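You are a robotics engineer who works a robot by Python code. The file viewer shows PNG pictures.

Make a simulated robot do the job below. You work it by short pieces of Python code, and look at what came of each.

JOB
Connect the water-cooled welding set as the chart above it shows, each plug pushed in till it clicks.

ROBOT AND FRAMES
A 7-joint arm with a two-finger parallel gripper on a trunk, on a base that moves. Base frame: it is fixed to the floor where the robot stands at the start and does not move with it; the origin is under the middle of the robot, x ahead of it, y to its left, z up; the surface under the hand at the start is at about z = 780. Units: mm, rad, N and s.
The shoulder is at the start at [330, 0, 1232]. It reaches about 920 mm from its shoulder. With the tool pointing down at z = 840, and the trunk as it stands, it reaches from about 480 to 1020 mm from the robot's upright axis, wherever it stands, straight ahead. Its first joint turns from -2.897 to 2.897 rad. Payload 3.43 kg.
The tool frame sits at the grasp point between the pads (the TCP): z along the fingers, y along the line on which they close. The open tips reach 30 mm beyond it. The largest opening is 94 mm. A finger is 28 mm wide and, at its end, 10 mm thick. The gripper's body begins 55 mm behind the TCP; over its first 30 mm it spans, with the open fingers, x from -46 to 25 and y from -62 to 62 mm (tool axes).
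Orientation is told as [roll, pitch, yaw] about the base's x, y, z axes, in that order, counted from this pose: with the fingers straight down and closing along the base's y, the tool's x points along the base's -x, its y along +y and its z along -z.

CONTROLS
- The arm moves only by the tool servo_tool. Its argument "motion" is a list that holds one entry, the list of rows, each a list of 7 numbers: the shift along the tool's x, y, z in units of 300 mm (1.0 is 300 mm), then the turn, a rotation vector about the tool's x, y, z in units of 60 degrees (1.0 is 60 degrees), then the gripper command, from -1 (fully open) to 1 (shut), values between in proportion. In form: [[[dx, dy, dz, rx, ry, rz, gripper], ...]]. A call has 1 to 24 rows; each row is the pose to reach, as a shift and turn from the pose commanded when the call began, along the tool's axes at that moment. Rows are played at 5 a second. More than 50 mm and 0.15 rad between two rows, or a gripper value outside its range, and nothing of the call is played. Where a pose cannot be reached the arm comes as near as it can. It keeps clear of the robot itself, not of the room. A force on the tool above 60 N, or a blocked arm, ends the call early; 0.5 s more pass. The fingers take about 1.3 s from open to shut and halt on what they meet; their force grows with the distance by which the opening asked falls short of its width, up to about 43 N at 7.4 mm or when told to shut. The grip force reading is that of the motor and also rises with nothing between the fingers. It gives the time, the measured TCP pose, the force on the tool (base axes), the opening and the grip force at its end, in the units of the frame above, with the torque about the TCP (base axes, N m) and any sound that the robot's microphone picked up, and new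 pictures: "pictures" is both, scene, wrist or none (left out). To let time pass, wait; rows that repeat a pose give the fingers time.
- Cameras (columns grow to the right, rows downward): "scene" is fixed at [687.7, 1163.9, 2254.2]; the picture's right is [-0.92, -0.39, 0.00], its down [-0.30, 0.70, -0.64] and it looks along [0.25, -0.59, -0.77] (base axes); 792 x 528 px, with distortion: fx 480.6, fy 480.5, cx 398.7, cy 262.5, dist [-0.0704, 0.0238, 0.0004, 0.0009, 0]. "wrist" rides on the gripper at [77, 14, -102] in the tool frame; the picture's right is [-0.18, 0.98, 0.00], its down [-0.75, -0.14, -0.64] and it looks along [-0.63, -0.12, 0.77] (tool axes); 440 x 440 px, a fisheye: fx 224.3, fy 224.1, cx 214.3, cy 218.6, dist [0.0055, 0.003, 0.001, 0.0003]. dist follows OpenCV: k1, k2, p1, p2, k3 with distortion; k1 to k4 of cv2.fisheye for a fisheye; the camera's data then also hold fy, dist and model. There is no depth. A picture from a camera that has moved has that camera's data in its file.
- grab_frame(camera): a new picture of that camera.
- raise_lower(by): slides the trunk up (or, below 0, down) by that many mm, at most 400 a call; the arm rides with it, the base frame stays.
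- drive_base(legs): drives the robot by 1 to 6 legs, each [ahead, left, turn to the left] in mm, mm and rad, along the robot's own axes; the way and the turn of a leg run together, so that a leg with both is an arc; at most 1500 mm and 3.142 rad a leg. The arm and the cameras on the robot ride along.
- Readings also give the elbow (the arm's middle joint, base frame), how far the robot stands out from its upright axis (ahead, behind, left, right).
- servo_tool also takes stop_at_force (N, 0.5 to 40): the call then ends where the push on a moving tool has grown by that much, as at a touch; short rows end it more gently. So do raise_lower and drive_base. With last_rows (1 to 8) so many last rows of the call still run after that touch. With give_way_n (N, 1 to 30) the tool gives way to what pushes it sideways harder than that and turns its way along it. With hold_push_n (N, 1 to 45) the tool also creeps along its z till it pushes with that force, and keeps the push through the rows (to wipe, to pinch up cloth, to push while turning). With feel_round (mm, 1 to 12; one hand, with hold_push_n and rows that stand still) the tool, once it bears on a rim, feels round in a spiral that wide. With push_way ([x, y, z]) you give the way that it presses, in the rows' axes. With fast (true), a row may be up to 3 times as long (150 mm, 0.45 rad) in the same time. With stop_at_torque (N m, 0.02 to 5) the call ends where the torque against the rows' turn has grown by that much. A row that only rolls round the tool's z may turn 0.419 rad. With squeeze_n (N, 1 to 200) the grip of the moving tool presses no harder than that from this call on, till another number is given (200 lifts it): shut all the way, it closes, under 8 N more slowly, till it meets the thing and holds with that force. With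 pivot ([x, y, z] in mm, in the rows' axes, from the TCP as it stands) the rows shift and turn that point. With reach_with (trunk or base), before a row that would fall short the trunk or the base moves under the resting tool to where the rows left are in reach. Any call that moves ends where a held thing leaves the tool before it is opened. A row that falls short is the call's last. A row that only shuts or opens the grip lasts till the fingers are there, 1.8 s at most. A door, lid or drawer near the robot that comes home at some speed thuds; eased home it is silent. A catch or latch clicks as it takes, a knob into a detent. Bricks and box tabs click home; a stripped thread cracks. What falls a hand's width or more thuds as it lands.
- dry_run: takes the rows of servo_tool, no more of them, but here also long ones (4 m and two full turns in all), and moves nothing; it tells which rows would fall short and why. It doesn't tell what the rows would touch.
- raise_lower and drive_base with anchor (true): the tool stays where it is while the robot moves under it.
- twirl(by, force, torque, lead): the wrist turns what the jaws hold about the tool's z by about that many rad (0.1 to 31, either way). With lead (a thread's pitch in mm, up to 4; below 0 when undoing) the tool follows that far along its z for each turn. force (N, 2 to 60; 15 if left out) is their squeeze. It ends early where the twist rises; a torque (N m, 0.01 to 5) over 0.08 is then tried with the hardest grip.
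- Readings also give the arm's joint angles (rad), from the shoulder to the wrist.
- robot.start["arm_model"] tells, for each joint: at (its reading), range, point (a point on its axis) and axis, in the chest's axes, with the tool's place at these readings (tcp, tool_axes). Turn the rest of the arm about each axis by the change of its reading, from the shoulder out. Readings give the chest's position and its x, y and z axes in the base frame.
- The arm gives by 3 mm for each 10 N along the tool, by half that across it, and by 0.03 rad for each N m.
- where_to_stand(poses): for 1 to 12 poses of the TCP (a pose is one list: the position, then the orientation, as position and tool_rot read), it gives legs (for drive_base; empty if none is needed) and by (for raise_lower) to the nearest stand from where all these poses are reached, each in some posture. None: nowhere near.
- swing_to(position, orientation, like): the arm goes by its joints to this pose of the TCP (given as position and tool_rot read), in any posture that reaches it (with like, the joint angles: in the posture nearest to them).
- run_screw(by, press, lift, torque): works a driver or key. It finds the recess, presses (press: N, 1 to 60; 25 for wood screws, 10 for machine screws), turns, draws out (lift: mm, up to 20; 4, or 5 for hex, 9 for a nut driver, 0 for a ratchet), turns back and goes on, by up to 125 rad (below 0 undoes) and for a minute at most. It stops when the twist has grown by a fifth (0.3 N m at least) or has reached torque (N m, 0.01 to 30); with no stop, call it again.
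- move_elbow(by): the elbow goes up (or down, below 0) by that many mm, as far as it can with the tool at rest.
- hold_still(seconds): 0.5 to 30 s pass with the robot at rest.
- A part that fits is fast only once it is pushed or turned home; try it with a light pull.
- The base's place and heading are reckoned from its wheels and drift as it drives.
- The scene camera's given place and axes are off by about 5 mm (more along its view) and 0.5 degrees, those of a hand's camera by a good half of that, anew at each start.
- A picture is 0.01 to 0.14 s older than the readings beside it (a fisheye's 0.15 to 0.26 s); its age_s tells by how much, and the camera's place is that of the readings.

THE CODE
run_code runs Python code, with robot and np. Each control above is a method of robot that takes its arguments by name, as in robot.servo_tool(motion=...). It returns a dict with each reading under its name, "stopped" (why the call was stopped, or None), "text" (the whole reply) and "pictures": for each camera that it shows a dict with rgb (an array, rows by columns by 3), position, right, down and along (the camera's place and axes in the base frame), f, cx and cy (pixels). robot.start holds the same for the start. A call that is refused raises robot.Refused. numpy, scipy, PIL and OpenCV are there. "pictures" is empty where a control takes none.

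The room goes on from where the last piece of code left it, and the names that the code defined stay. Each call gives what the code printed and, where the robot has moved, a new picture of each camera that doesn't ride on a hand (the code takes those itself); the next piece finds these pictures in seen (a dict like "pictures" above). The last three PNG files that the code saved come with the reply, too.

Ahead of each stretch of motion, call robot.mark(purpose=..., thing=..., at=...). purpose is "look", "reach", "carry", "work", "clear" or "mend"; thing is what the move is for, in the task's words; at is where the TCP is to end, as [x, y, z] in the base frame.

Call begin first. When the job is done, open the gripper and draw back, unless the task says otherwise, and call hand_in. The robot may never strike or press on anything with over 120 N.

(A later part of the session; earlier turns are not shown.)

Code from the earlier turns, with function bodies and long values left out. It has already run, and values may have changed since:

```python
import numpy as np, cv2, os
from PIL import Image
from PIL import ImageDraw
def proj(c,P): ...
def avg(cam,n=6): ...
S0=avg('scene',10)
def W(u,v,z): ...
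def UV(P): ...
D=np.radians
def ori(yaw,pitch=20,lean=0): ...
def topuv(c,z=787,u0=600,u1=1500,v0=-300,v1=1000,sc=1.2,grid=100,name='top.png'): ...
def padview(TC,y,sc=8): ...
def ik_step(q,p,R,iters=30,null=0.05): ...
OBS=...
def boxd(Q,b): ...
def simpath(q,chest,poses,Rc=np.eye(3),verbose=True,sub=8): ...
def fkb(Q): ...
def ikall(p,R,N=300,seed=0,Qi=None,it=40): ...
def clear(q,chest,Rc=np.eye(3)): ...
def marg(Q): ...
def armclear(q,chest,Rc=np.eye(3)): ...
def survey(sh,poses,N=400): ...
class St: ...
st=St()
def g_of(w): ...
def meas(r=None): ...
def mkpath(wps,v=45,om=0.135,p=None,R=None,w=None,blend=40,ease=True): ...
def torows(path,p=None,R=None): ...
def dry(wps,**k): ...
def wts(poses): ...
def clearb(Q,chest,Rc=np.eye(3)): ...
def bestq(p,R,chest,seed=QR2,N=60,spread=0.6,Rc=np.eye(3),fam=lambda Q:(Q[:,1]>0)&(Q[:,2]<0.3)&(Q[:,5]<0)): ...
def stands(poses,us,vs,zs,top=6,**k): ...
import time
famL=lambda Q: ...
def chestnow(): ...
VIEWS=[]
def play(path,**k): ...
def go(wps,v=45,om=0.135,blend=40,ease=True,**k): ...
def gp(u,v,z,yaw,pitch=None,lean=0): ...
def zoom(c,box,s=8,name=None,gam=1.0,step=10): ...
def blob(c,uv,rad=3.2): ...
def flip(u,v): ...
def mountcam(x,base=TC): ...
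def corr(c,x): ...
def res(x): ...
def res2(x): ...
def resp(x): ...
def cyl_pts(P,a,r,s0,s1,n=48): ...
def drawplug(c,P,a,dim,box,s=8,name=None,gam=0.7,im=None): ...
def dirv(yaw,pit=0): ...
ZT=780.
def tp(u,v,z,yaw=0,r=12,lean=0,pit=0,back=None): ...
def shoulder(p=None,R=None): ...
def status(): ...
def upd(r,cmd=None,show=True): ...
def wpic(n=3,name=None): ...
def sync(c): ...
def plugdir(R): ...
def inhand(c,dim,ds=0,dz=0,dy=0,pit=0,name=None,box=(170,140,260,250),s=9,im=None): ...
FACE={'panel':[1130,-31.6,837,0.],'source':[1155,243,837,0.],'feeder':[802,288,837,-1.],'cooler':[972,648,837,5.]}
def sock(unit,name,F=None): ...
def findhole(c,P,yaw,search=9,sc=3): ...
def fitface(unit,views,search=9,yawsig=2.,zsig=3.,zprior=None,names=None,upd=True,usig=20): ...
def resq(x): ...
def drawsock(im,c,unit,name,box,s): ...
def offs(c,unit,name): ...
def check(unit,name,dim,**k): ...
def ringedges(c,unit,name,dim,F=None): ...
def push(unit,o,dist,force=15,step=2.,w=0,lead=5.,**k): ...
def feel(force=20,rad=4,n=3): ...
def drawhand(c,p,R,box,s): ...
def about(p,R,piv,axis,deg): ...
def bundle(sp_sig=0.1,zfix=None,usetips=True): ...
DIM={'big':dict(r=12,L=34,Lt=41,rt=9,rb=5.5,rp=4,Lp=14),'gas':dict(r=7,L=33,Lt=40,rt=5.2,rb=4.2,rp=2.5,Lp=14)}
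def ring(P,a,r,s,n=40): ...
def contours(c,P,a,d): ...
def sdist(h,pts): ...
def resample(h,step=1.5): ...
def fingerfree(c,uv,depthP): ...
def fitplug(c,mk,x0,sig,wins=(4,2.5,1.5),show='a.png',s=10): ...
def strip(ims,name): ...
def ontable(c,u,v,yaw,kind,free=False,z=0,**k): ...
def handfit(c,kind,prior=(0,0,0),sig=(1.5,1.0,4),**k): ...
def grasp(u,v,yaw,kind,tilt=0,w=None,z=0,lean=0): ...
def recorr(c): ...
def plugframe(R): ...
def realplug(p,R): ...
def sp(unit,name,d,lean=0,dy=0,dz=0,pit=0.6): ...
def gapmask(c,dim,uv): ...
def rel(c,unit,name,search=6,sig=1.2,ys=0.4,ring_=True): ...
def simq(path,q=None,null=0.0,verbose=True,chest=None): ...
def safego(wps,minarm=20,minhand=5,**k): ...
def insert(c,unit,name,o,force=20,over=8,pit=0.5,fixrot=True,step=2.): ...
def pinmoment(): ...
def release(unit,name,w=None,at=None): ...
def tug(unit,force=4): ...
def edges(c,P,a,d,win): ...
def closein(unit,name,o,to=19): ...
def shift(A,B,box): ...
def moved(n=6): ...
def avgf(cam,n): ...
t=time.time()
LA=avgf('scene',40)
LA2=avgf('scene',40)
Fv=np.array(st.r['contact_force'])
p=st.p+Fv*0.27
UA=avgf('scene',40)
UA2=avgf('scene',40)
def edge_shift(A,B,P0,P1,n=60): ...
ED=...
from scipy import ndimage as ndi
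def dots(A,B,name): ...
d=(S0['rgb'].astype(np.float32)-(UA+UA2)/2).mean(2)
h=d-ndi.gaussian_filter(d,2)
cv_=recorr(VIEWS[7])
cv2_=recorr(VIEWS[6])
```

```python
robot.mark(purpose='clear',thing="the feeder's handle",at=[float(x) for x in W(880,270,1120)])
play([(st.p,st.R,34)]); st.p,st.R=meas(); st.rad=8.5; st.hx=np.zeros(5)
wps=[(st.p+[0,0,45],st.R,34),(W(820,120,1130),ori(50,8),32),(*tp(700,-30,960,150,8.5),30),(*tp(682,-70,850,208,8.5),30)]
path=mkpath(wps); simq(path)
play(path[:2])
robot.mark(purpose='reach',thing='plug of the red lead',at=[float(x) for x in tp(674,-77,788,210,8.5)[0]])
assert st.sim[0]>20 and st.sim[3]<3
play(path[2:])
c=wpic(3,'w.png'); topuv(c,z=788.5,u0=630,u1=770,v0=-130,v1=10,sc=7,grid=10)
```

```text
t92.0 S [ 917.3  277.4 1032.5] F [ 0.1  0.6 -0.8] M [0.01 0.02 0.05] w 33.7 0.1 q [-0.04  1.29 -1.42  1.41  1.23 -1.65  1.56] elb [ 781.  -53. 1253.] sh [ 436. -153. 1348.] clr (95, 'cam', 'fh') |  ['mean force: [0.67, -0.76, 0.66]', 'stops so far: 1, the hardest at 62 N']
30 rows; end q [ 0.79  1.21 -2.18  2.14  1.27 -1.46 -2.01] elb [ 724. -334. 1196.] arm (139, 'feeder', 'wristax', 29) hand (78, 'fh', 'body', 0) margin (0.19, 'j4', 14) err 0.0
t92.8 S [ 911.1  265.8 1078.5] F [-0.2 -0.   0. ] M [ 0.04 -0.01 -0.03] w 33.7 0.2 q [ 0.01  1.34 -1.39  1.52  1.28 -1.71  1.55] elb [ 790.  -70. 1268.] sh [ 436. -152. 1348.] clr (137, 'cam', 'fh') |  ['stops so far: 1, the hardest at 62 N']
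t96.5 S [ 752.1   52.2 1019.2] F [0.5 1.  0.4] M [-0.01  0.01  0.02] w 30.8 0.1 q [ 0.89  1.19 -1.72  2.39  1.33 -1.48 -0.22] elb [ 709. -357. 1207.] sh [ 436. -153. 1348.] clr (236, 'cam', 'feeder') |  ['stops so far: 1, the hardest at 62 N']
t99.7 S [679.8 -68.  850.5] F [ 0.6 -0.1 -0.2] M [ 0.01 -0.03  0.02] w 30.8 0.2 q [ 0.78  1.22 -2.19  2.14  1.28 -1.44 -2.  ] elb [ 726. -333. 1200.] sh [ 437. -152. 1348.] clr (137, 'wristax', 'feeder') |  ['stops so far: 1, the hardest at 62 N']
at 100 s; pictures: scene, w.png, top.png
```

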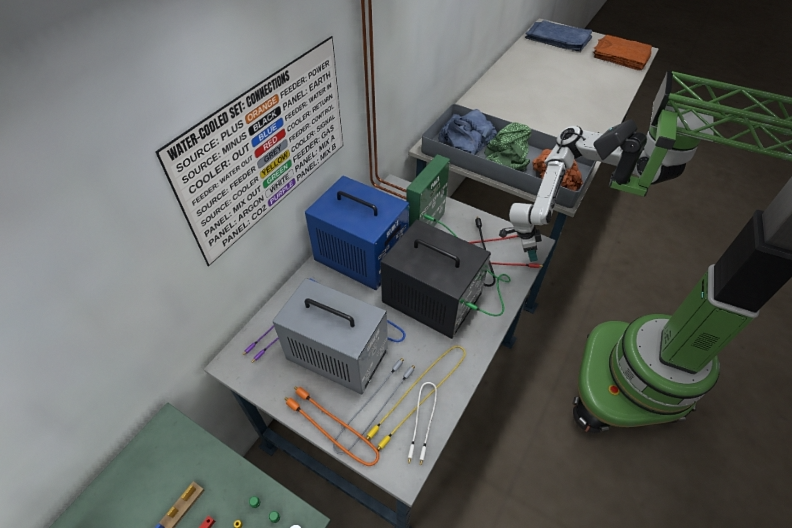

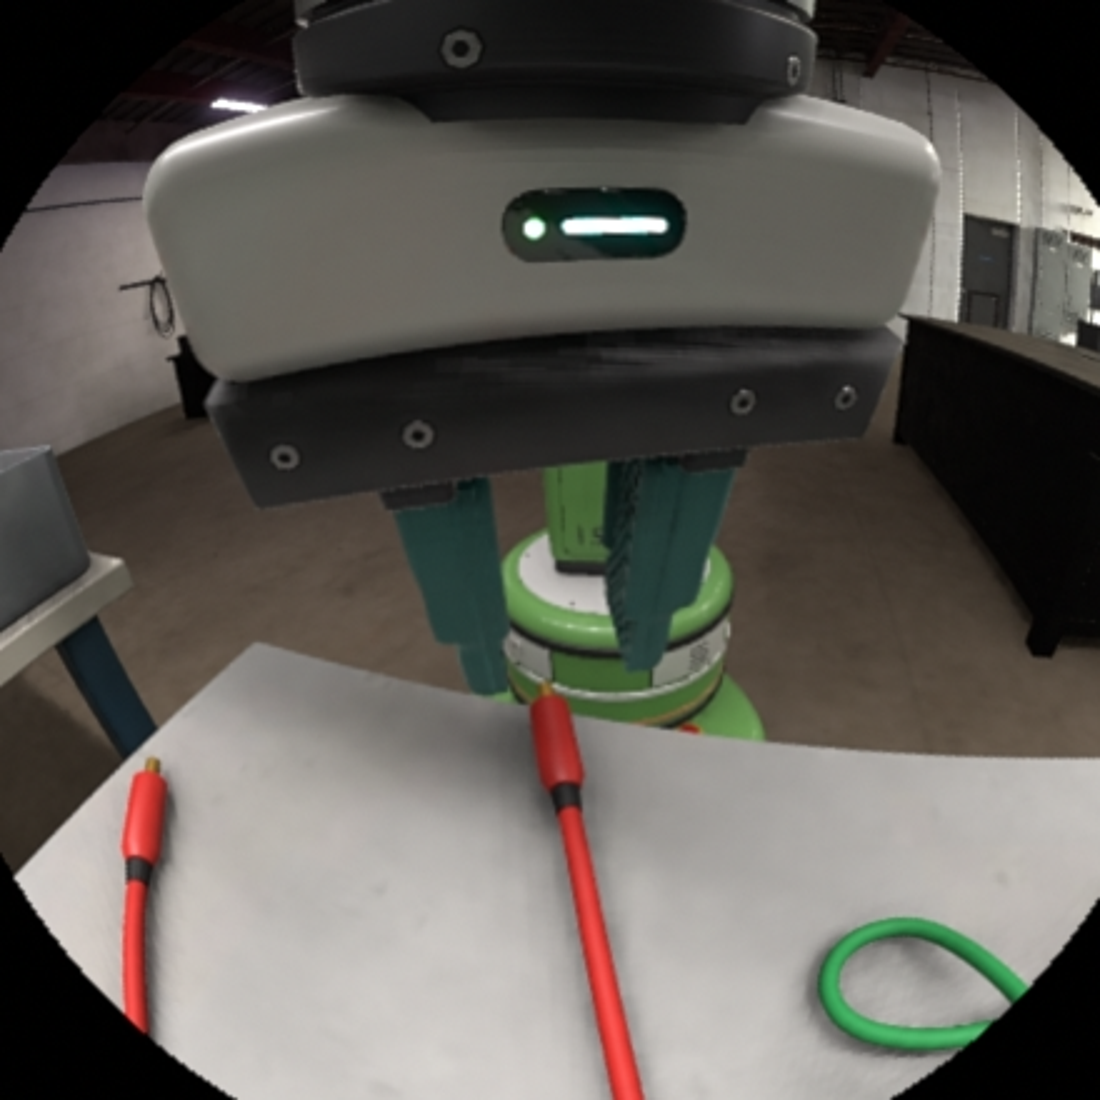

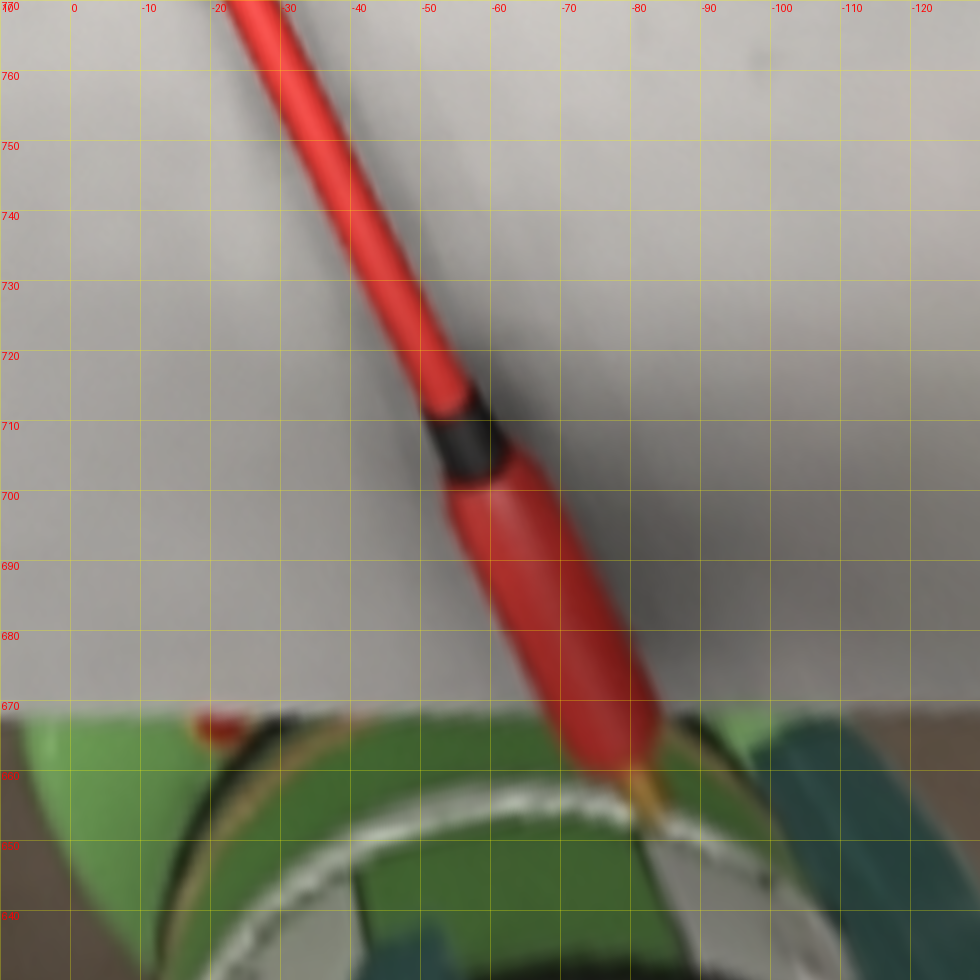

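```python
def status():
    r=st.r; p,R=meas(); q=np.array(r['joint angles']); ch,Rc=chestnow(); c=clear(q,ch,Rc)
    ex=[l[:60] for l in r['text'].split('\n') if l.split(':')[0] not in ('time_s','position','tool_rot','contact_force','ft_torque','grip_width','finger_force','joint angles','elbow','trunk travel left (down, up)','robot x, y, heading','stands out','chest position','chest axes') and not l.startswith(('joints allow','stopped','stops so far: 1,'))]
    print(f"t{r['time_s']} S",UV(shoulder()).round(1),'F',UV(r['contact_force']).round(1),'M',UV(r['ft_torque']).round(2),'w',r['grip_width'],r['finger_force'],'q',q.round(2),'elb',UV(r['elbow']).round(),'sh',UV(ch).round(),'clr',min((v[0],k,v[1]) for k,v in c.items() if k not in('body','hand')),'|',(r['stopped'] or '')[:75],ex or '')
DIM['water']=dict(r=8.3,L=34.7,Lt=41.7,rt=6.2,rb=4.9,rp=3.2,Lp=14)
x,i1=ontable(c,668,-75,208,'water',True)
DIM['water'].update(r=round(x[3]*2)/2,rp=x[6],rb=x[7]); x,i2=ontable(c,*x[:3],'water'); strip([i1,i2],'b.png')
def grasp(u,v,yaw,kind,w=None,z=0,lean=0,fwd=0):
    r=DIM[kind]['r']; st.rad=r; st.kind=kind; w=w or 2*r+12; z0=ZT+r-1.5+z; u+=fwd*np.cos(D(yaw)); v+=fwd*np.sin(D(yaw))
    go([(*tp(u,v,z0+30,yaw,r,lean),w),(*tp(u,v,z0+8,yaw,r,lean),w)],v=30,blend=10)
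    p1,R1=tp(u,v,z0,yaw,r,lean)
    r_=play([(p1+[0,0,dz],R1,w) for dz in (4,1.5,0,-1.5,-3)],stop_at_force=2.5)
    p1,R1=(st.p+[0,0,0.6],st.R) if r_['stopped'] else (st.p+[0,0,1.5],st.R)
    play([(p1,R1,0)]*3)
    c=wpic(3,'w.png'); S=UV(shoulder(c['tp2'],c['tR2'])+shoulder())/2; al=(u-S[0])*np.cos(D(yaw))+(v-S[1])*np.sin(D(yaw))-fwd; up=1.1 if r_['stopped'] else ZT+r+z-S[2]
    print('expected along, up',round(al,1),round(up,1)); st.hx,_=handfit(c,kind,prior=(al,up,0),sig=(2,0.6,4)); return c
sync(c); c=grasp(*x[:3],'water')
```

```text
on table [664.9 -77.6 206.1   7.6  43.7  14.1   2.2   5.2] rms 0.4
on table [666.2 -77.1 206.3   2.9] rms 0.46
t100.7 S [663.9 -80.4 794.4] F [0.3 0.1 0.8] M [-0.02 -0.05  0.03] w 26.8 0.0 q [ 0.8   1.14 -2.3   2.05  1.18 -1.37 -2.01] elb [ 711. -334. 1172.] sh [ 437. -152. 1348.] clr (148, 'wristax', 'feeder') |  
t102.5 S [665.  -79.6 786.7] F [-0.2 -0.5  2.3] M [0.05 0.02 0.01] w 26.7 0.1 q [ 0.8   1.13 -2.31  2.03  1.17 -1.36 -2.01] elb [ 709. -334. 1167.] sh [ 437. -152. 1348.] clr (148, 'wristax', 'feeder') | stopped in row 5: the force on the tool changed by as much as was asked; th 
t103.8 S [665.2 -80.2 787.2] F [0.5 0.5 1. ] M [-0.01  0.02 -0.02] w 13.9 43.4 q [ 0.8   1.13 -2.31  2.03  1.17 -1.36 -2.02] elb [ 709. -334. 1167.] sh [ 437. -152. 1348.] clr (147, 'wristax', 'feeder') |  ['mean force: [0.01, -0.36, 0.87]']
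expected along, up -2.3 1.1
in hand: along,up,tilt,left,yaw [-1.6  1.7  0.9  0.2  0.6] rms 0.54
at 104 s; pictures: scene, b.png, w.png, a.png
```

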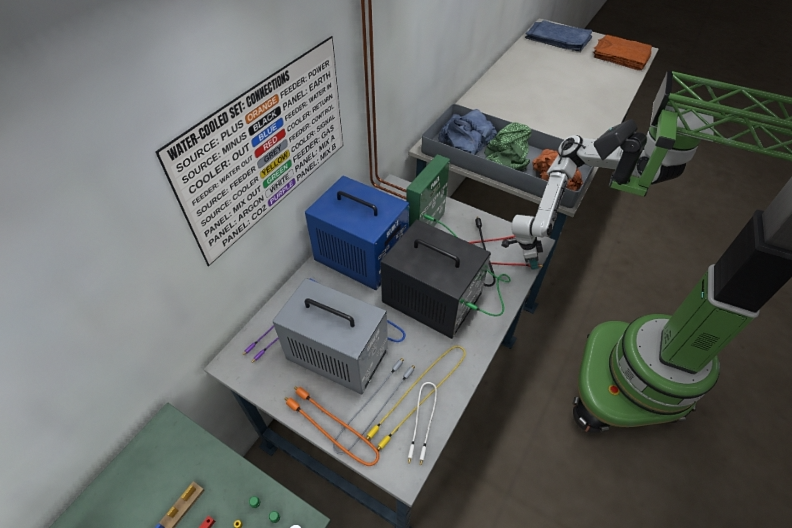

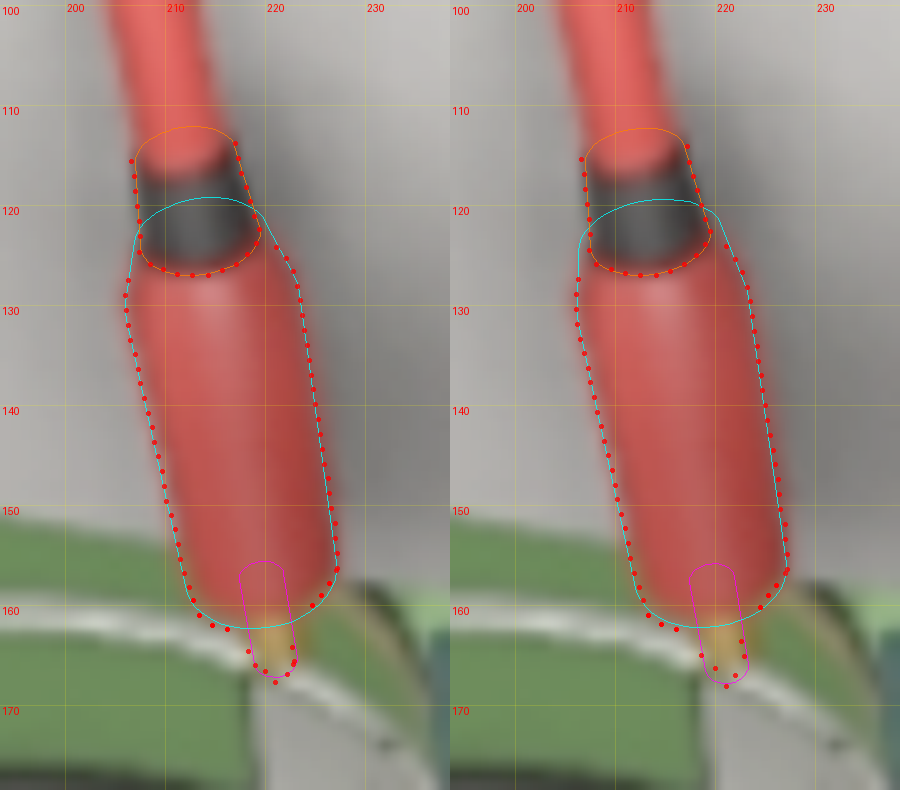

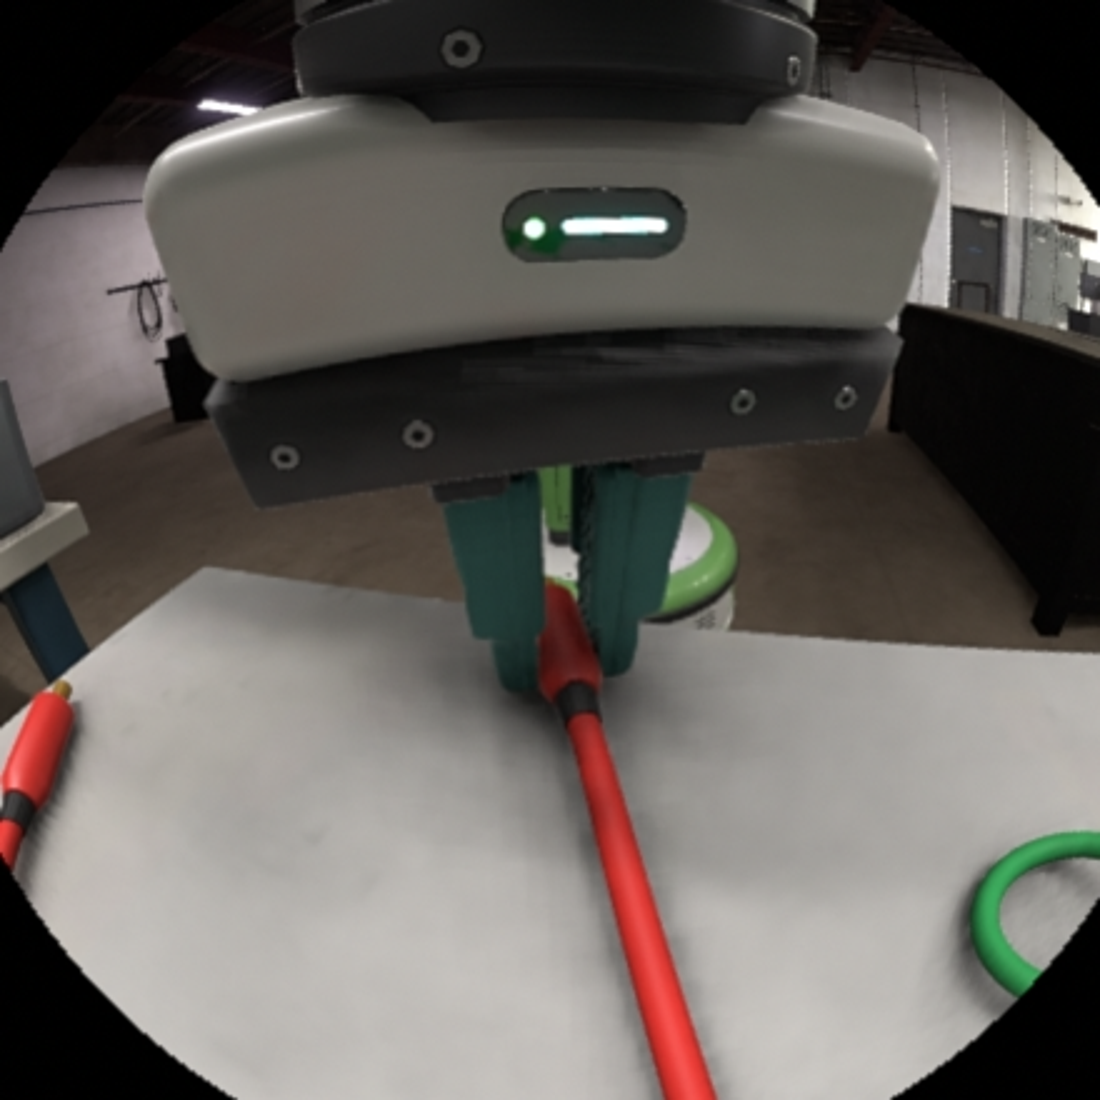

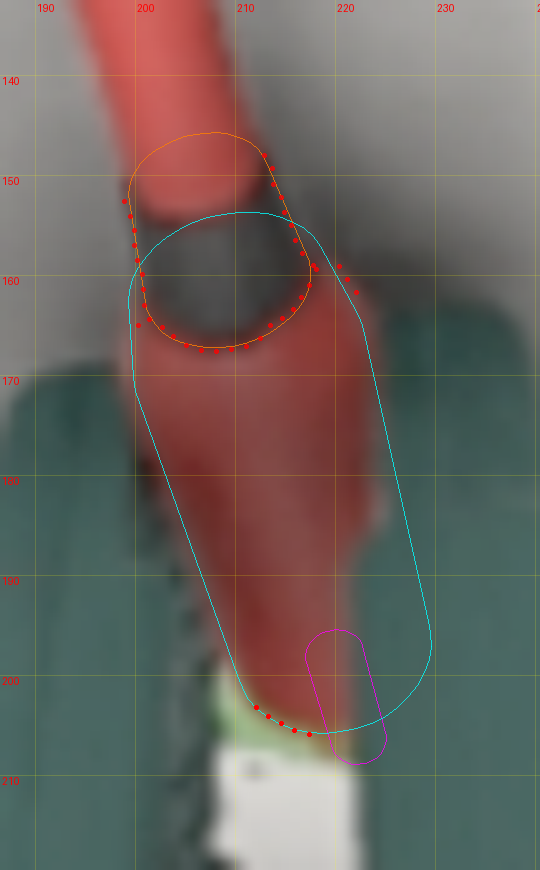

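```python
DIM['water'].update(r=8,rp=3,rb=5.2,rt=6); st.rad=8; st.hx,_=handfit(c,'water',prior=(-2,1.0,0),sig=(2,0.6,4),show=None)
OBS['plugGAS']=[757,808,321,335,927]
robot.mark(purpose='carry',thing='red plug to FEEDER: WATER OUT',at=[float(x) for x in sp('feeder','WATER OUT',0,22)[0]])
wps=[(*tp(672,-72,840,203,8),0),(*tp(690,60,930,130,8),0),(*tp(735,220,940,50,8,10),0),(*sp('feeder','WATER OUT',42,22,dz=55,dy=-8),0),(*sp('feeder','WATER OUT',36,22,dz=10),0),(*sp('feeder','WATER OUT',26,22),0)]
simq(mkpath(wps,v=40,blend=25))
```

```text
in hand: along,up,tilt,left,yaw [-2.5  1.  -0.3  0.3  0.7] rms 0.46
31 rows; end q [ 0.17  0.35 -1.46  1.69 -0.03 -1.32  1.59] elb [ 570. -119. 1001.] arm (87, 'feeder', 'wristax', 30) hand (14, 'feeder', 'body', 20) margin (0.22, 'j4', 11) err 0.0
at 104 s; pictures: none, as the robot has not moved
```

```python
safego(wps,v=40,blend=25)
c=wpic(4); st.hx,_=handfit(c,'water',prior=st.hx[:3],sig=(1,0.6,4),show='b.png'); o,F=rel(c,'feeder','WATER OUT',sig=3)
```

```text
31 rows; end q [ 0.17  0.35 -1.46  1.69 -0.03 -1.32  1.59] elb [ 570. -119. 1001.] arm (87, 'feeder', 'wristax', 30) hand (14, 'feeder', 'body', 20) margin (0.22, 'j4', 11) err 0.0
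t107.5 S [713.3 134.8 933.9] F [ 0.1  1.1 -0.6] M [ 0.05 -0.    0.  ] w 13.9 43.3 q [ 0.89  0.79 -1.91  2.32  0.88 -1.47 -0.06] elb [ 645. -301. 1079.] sh [ 437. -152. 1348.] clr (151, 'wristax', 'feeder') |  
t110.9 S [787.4 278.2 837. ] F [ 0.2 -0.5 -0.4] M [-0.01  0.01  0.08] w 13.9 42.5 q [ 0.15  0.36 -1.45  1.67 -0.03 -1.32  1.6 ] elb [ 570. -119. 1002.] sh [ 437. -152. 1347.] clr (86, 'wristax', 'feeder') |  
in hand: along,up,tilt,left,yaw [-1.4  1.2  3.4 -0.   0.1] rms 0.51
rel: shoulder before, tip left, tip up [21.7 -0.6  0.4] yaw,pitch [-2.1  4.1] face [807.4 279.3 839.9  -0.8] ['WATER IN'] 6 edge pts, chi 0.8
at 112 s; pictures: scene, b.png, a.png
```

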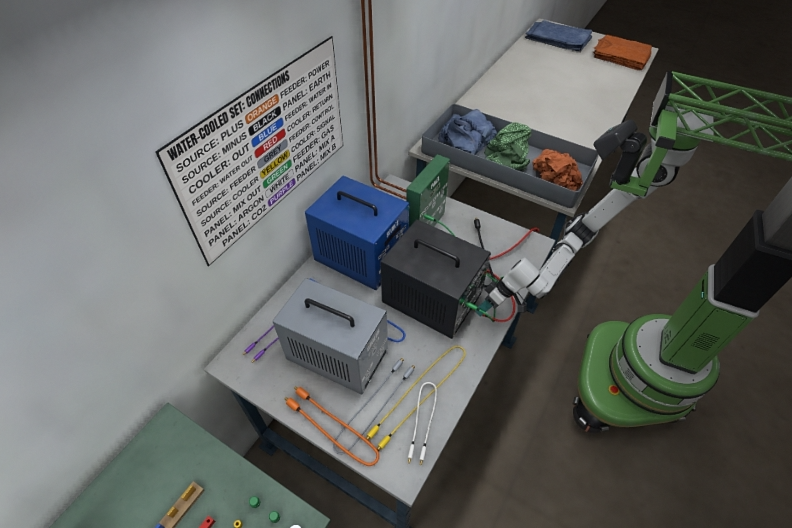

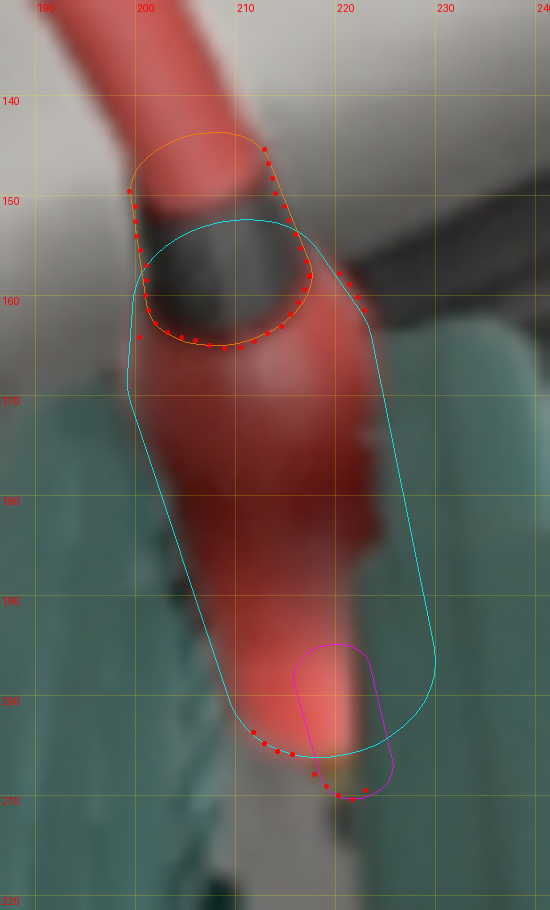

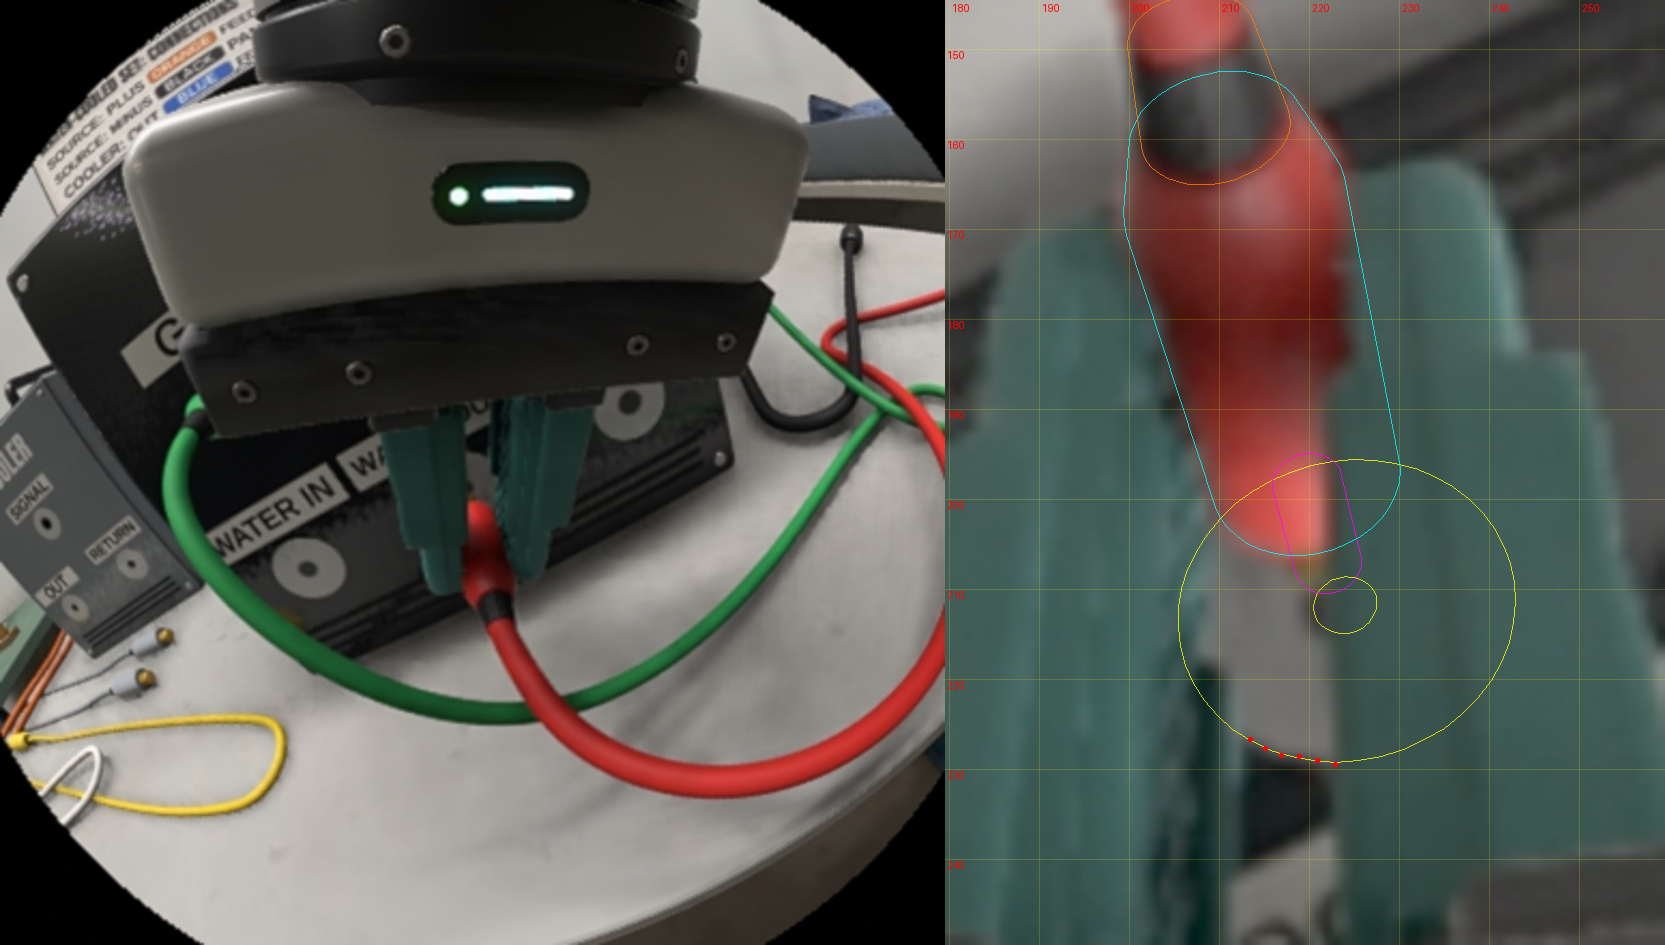

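```python
def seat(c,unit,name,o,force=18):
    r=insert(c,unit,name,o,force=force,over=7)
    if not st.snap:
        print('moment',pinmoment()); c=wpic(3); rel(c,unit,name,sig=3); return False
    f=tug(unit); return True
ok=seat(c,'feeder','WATER OUT',o)
S1=avg('scene',4); topuv(S1,u0=600,u1=1200,v0=-300,v1=1000,sc=1.4,grid=50)
```

```text
t114.1 S [796.6 278.3 839.8] F [-1.8 -0.4  2.3] M [ 0.01 -0.1   0.06] w 13.9 43.1 q [ 0.16  0.39 -1.41  1.68  0.1  -1.32  1.52] elb [ 583. -118. 1007.] sh [ 437. -152. 1347.] clr (60, 'wristax', 'feeder') | stopped in row 9: the force on the tool changed by as much as was asked; th 
no snap
moment [ 0.   -0.07  0.05]
rel: shoulder before, tip left, tip up [11.6 -0.3  1.2] yaw,pitch [0.8 0.2] face [806.4 279.4 839.   -1.2] ['WATER IN', 'POWER'] 5 edge pts, chi 2.6
at 114 s; pictures: scene, a.png, top.png
```

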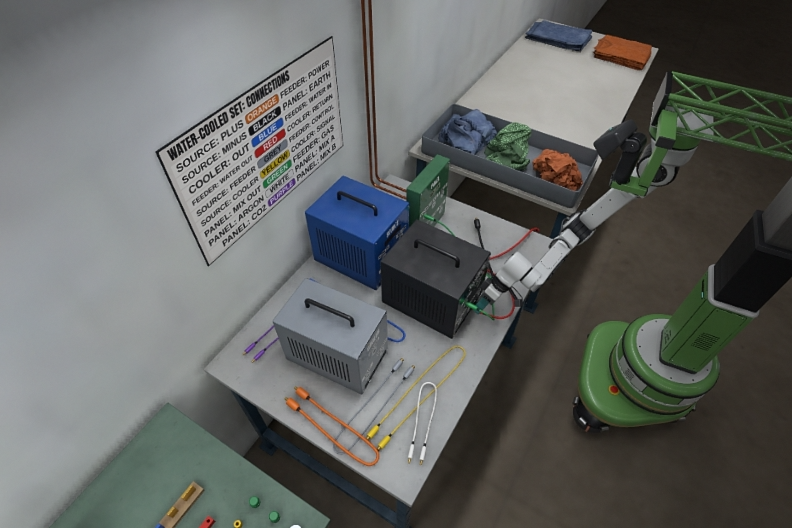

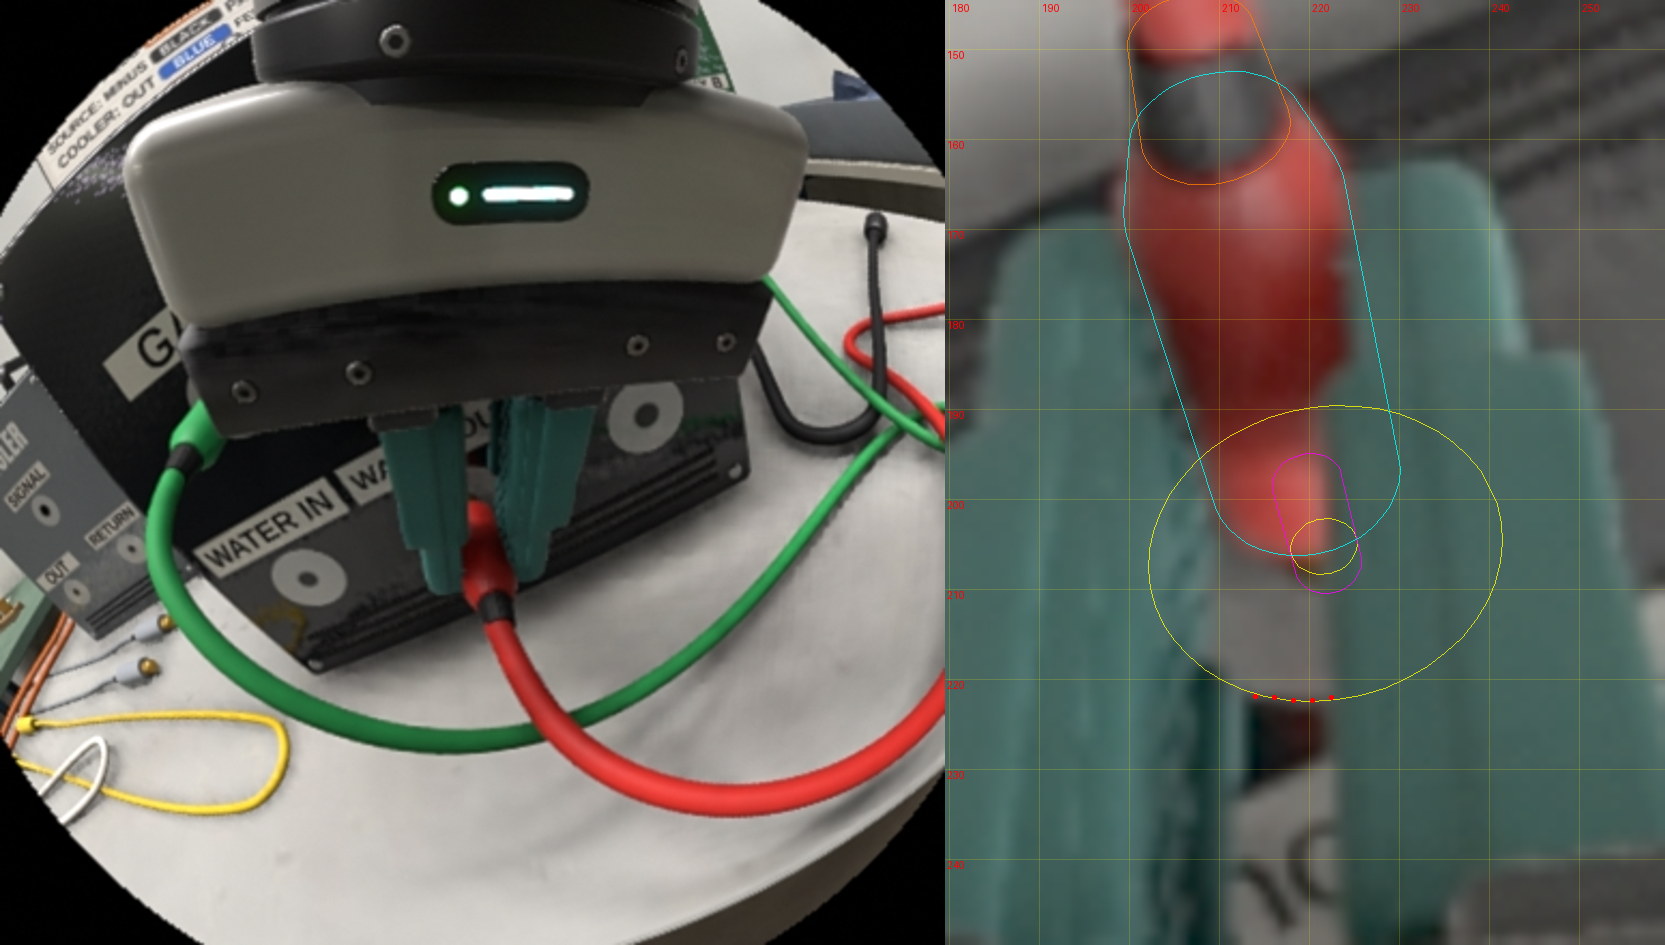

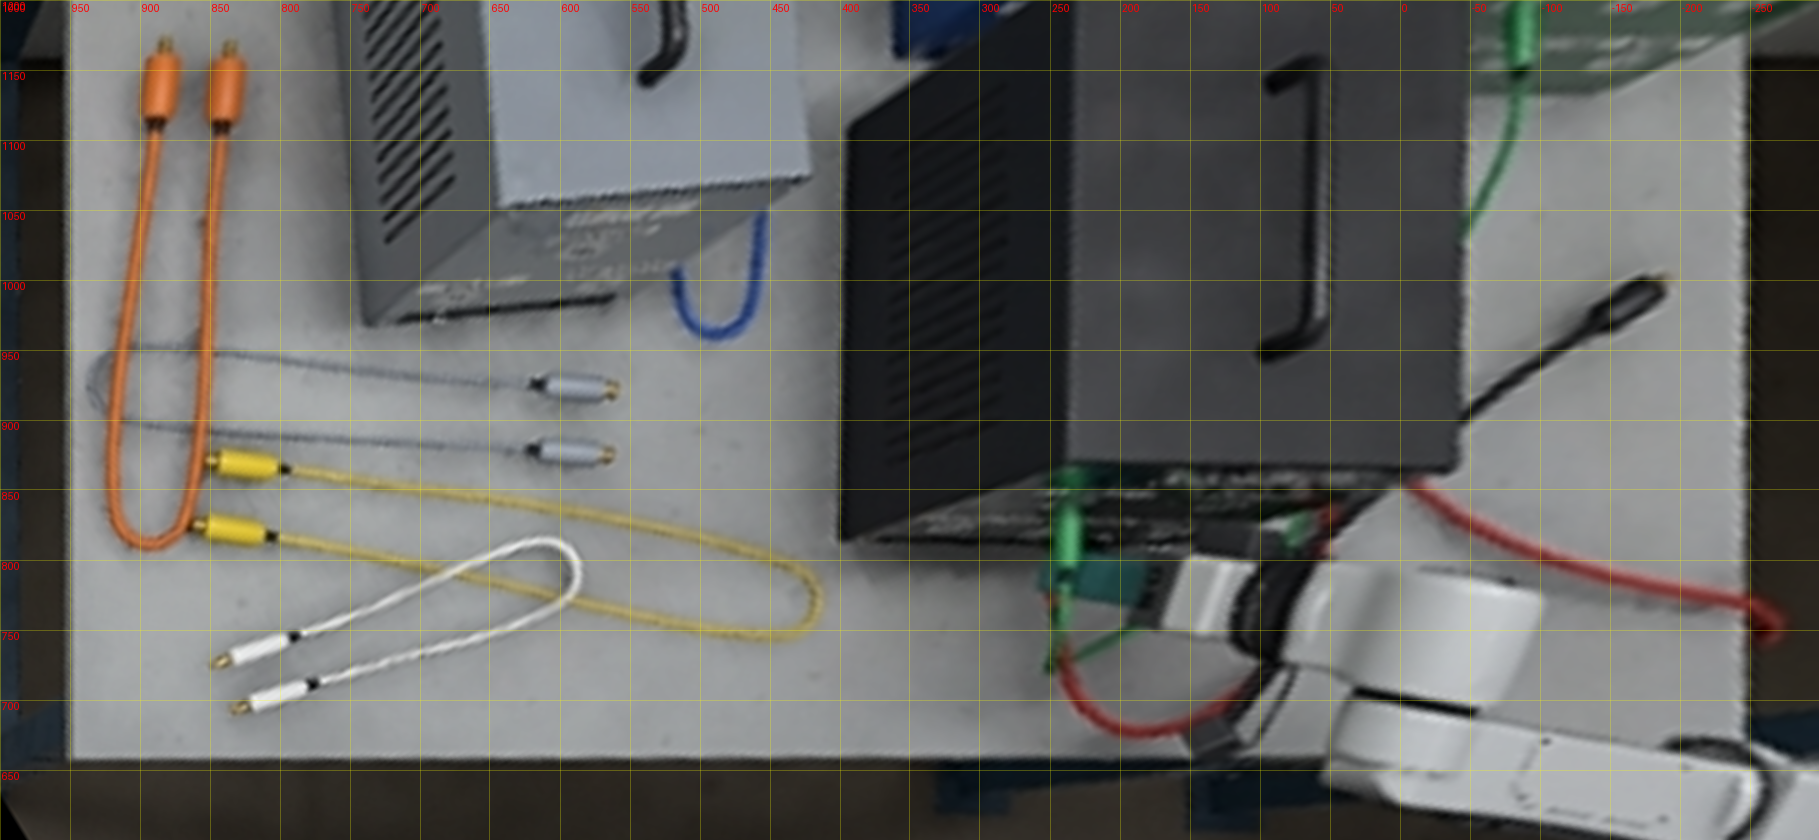

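```python
a=dirv(FACE['feeder'][3]); p0_,R0_=st.p.copy(),st.R
r=play([(p0_+a*d,R0_,0) for d in (2,4,4,4,4)])
F_=UV(r['mean force']); M_=UV(r['ft_torque']); print('F',F_.round(1),'M',M_.round(2),'lever up,left (if along u)',(M_[1]/F_[0]*1000).round(),(-M_[2]/F_[0]*1000).round()); print('pin from TCP',UV(realplug(*meas())[0]+14*a-meas()[0]).round())
c=wpic(3); o,F=rel(c,'feeder','WATER OUT',sig=3)
S1=avg('scene',6); zoom(S1,(455,265,525,335),14,'b.png',0.6,step=1000)
```

```text
t115.2 S [801.  279.  839.1] F [-3.4 -3.1  3.5] M [-0.06 -0.11  0.03] w 13.9 43.0 q [ 0.15  0.4  -1.4   1.68  0.1  -1.32  1.53] elb [ 584. -120. 1010.] sh [ 437. -152. 1348.] clr (59, 'wristax', 'feeder') |  ['mean force: [-4.06, -1.85, 3.75]']
F [-3.8 -2.4  3.8] M [-0.06 -0.11  0.03] lever up,left (if along u) 29.0 8.0
pin from TCP [ 41.  10. -25.]
rel: shoulder before, tip left, tip up [ 8.1 -0.2  1.1] yaw,pitch [0.1 0.4] face [807.6 278.6 838.9  -0.9] ['WATER IN', 'POWER'] 5 edge pts, chi 1.1
at 115 s; pictures: scene, a.png, b.png
```

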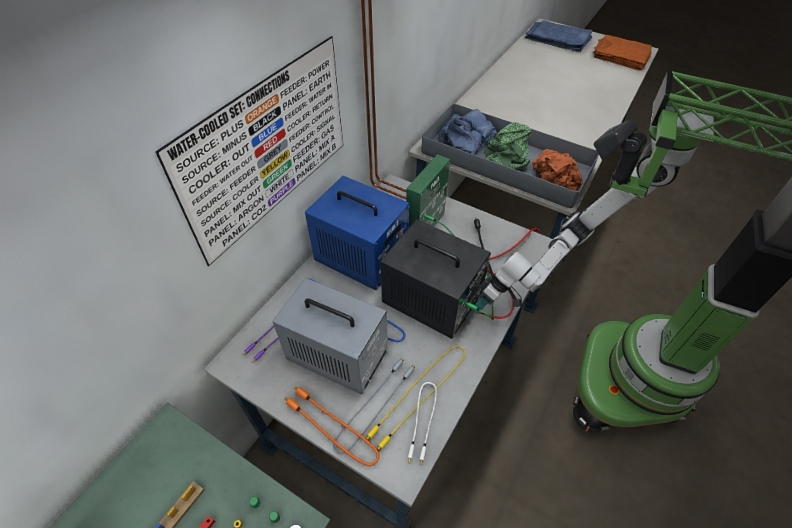

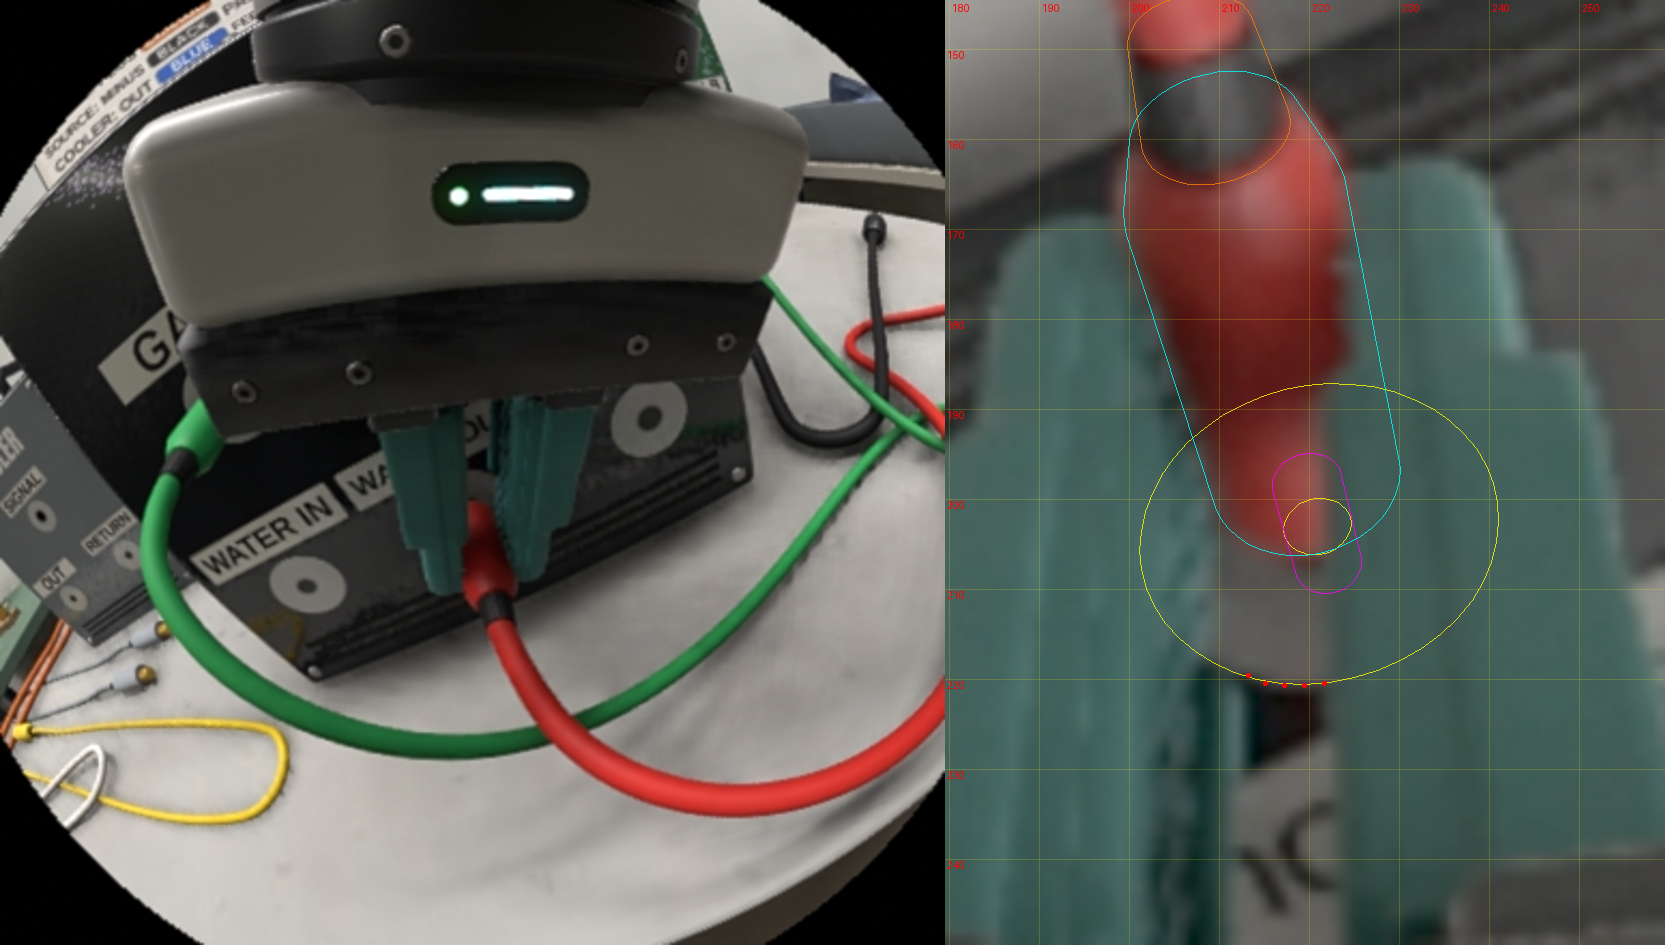

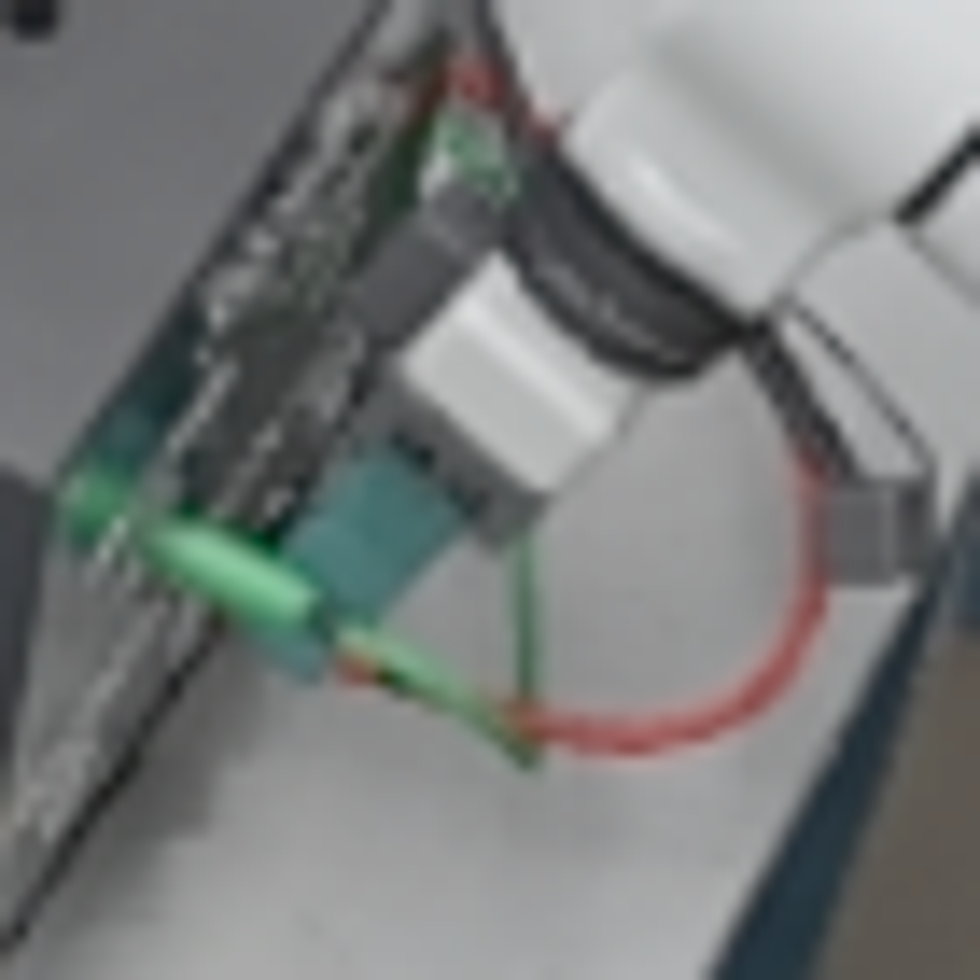

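```python
def pushon(unit,dist,force=20,yield_=0.3):
    a=dirv(FACE[unit][3]); Fv=np.array(st.r.get('mean force',st.r['contact_force'])); side=Fv-a*(Fv@a); p=st.p+side*yield_
    r=play([(p+a*d,st.R,0) for d in np.arange(1.5,dist+1.5,1.5)],stop_at_force=force); st.snap='snap' in r['text']; print('SNAP' if st.snap else 'no snap'); return r
pushon('feeder',15)
if st.snap: tug('feeder')
else: print(pinmoment())
c=wpic(3); o,F=rel(c,'feeder','WATER OUT',sig=3)
```

```text
t117.5 S [808.4 278.9 839.1] F [-18.9  -4.8   2.7] M [-0.04  0.22  0.02] w 13.9 42.8 q [ 0.15  0.42 -1.39  1.66  0.14 -1.32  1.51] elb [ 593. -117. 1010.] sh [ 434. -153. 1348.] clr (51, 'wristax', 'feeder') |  ['heard: snap']
SNAP
t118.4 S [807.8 278.2 840. ] F [2.4 2.4 0.4] M [ 0.08 -0.12  0.13] w 13.9 43.0 q [ 0.15  0.4  -1.39  1.66  0.11 -1.31  1.51] elb [ 588. -118. 1008.] sh [ 437. -152. 1348.] clr (51, 'wristax', 'feeder') |  ['mean force: [2.69, 2.23, 0.9]']
   pull 2.3 N, hand moved 1.1
rel: shoulder before, tip left, tip up [ 0.3 -0.2  1.3] yaw,pitch [0.1 0.6] face [807.1 278.2 840.1  -0.7] ['WATER IN', 'POWER'] 3 edge pts, chi 1.2
at 118 s; pictures: scene, a.png
```

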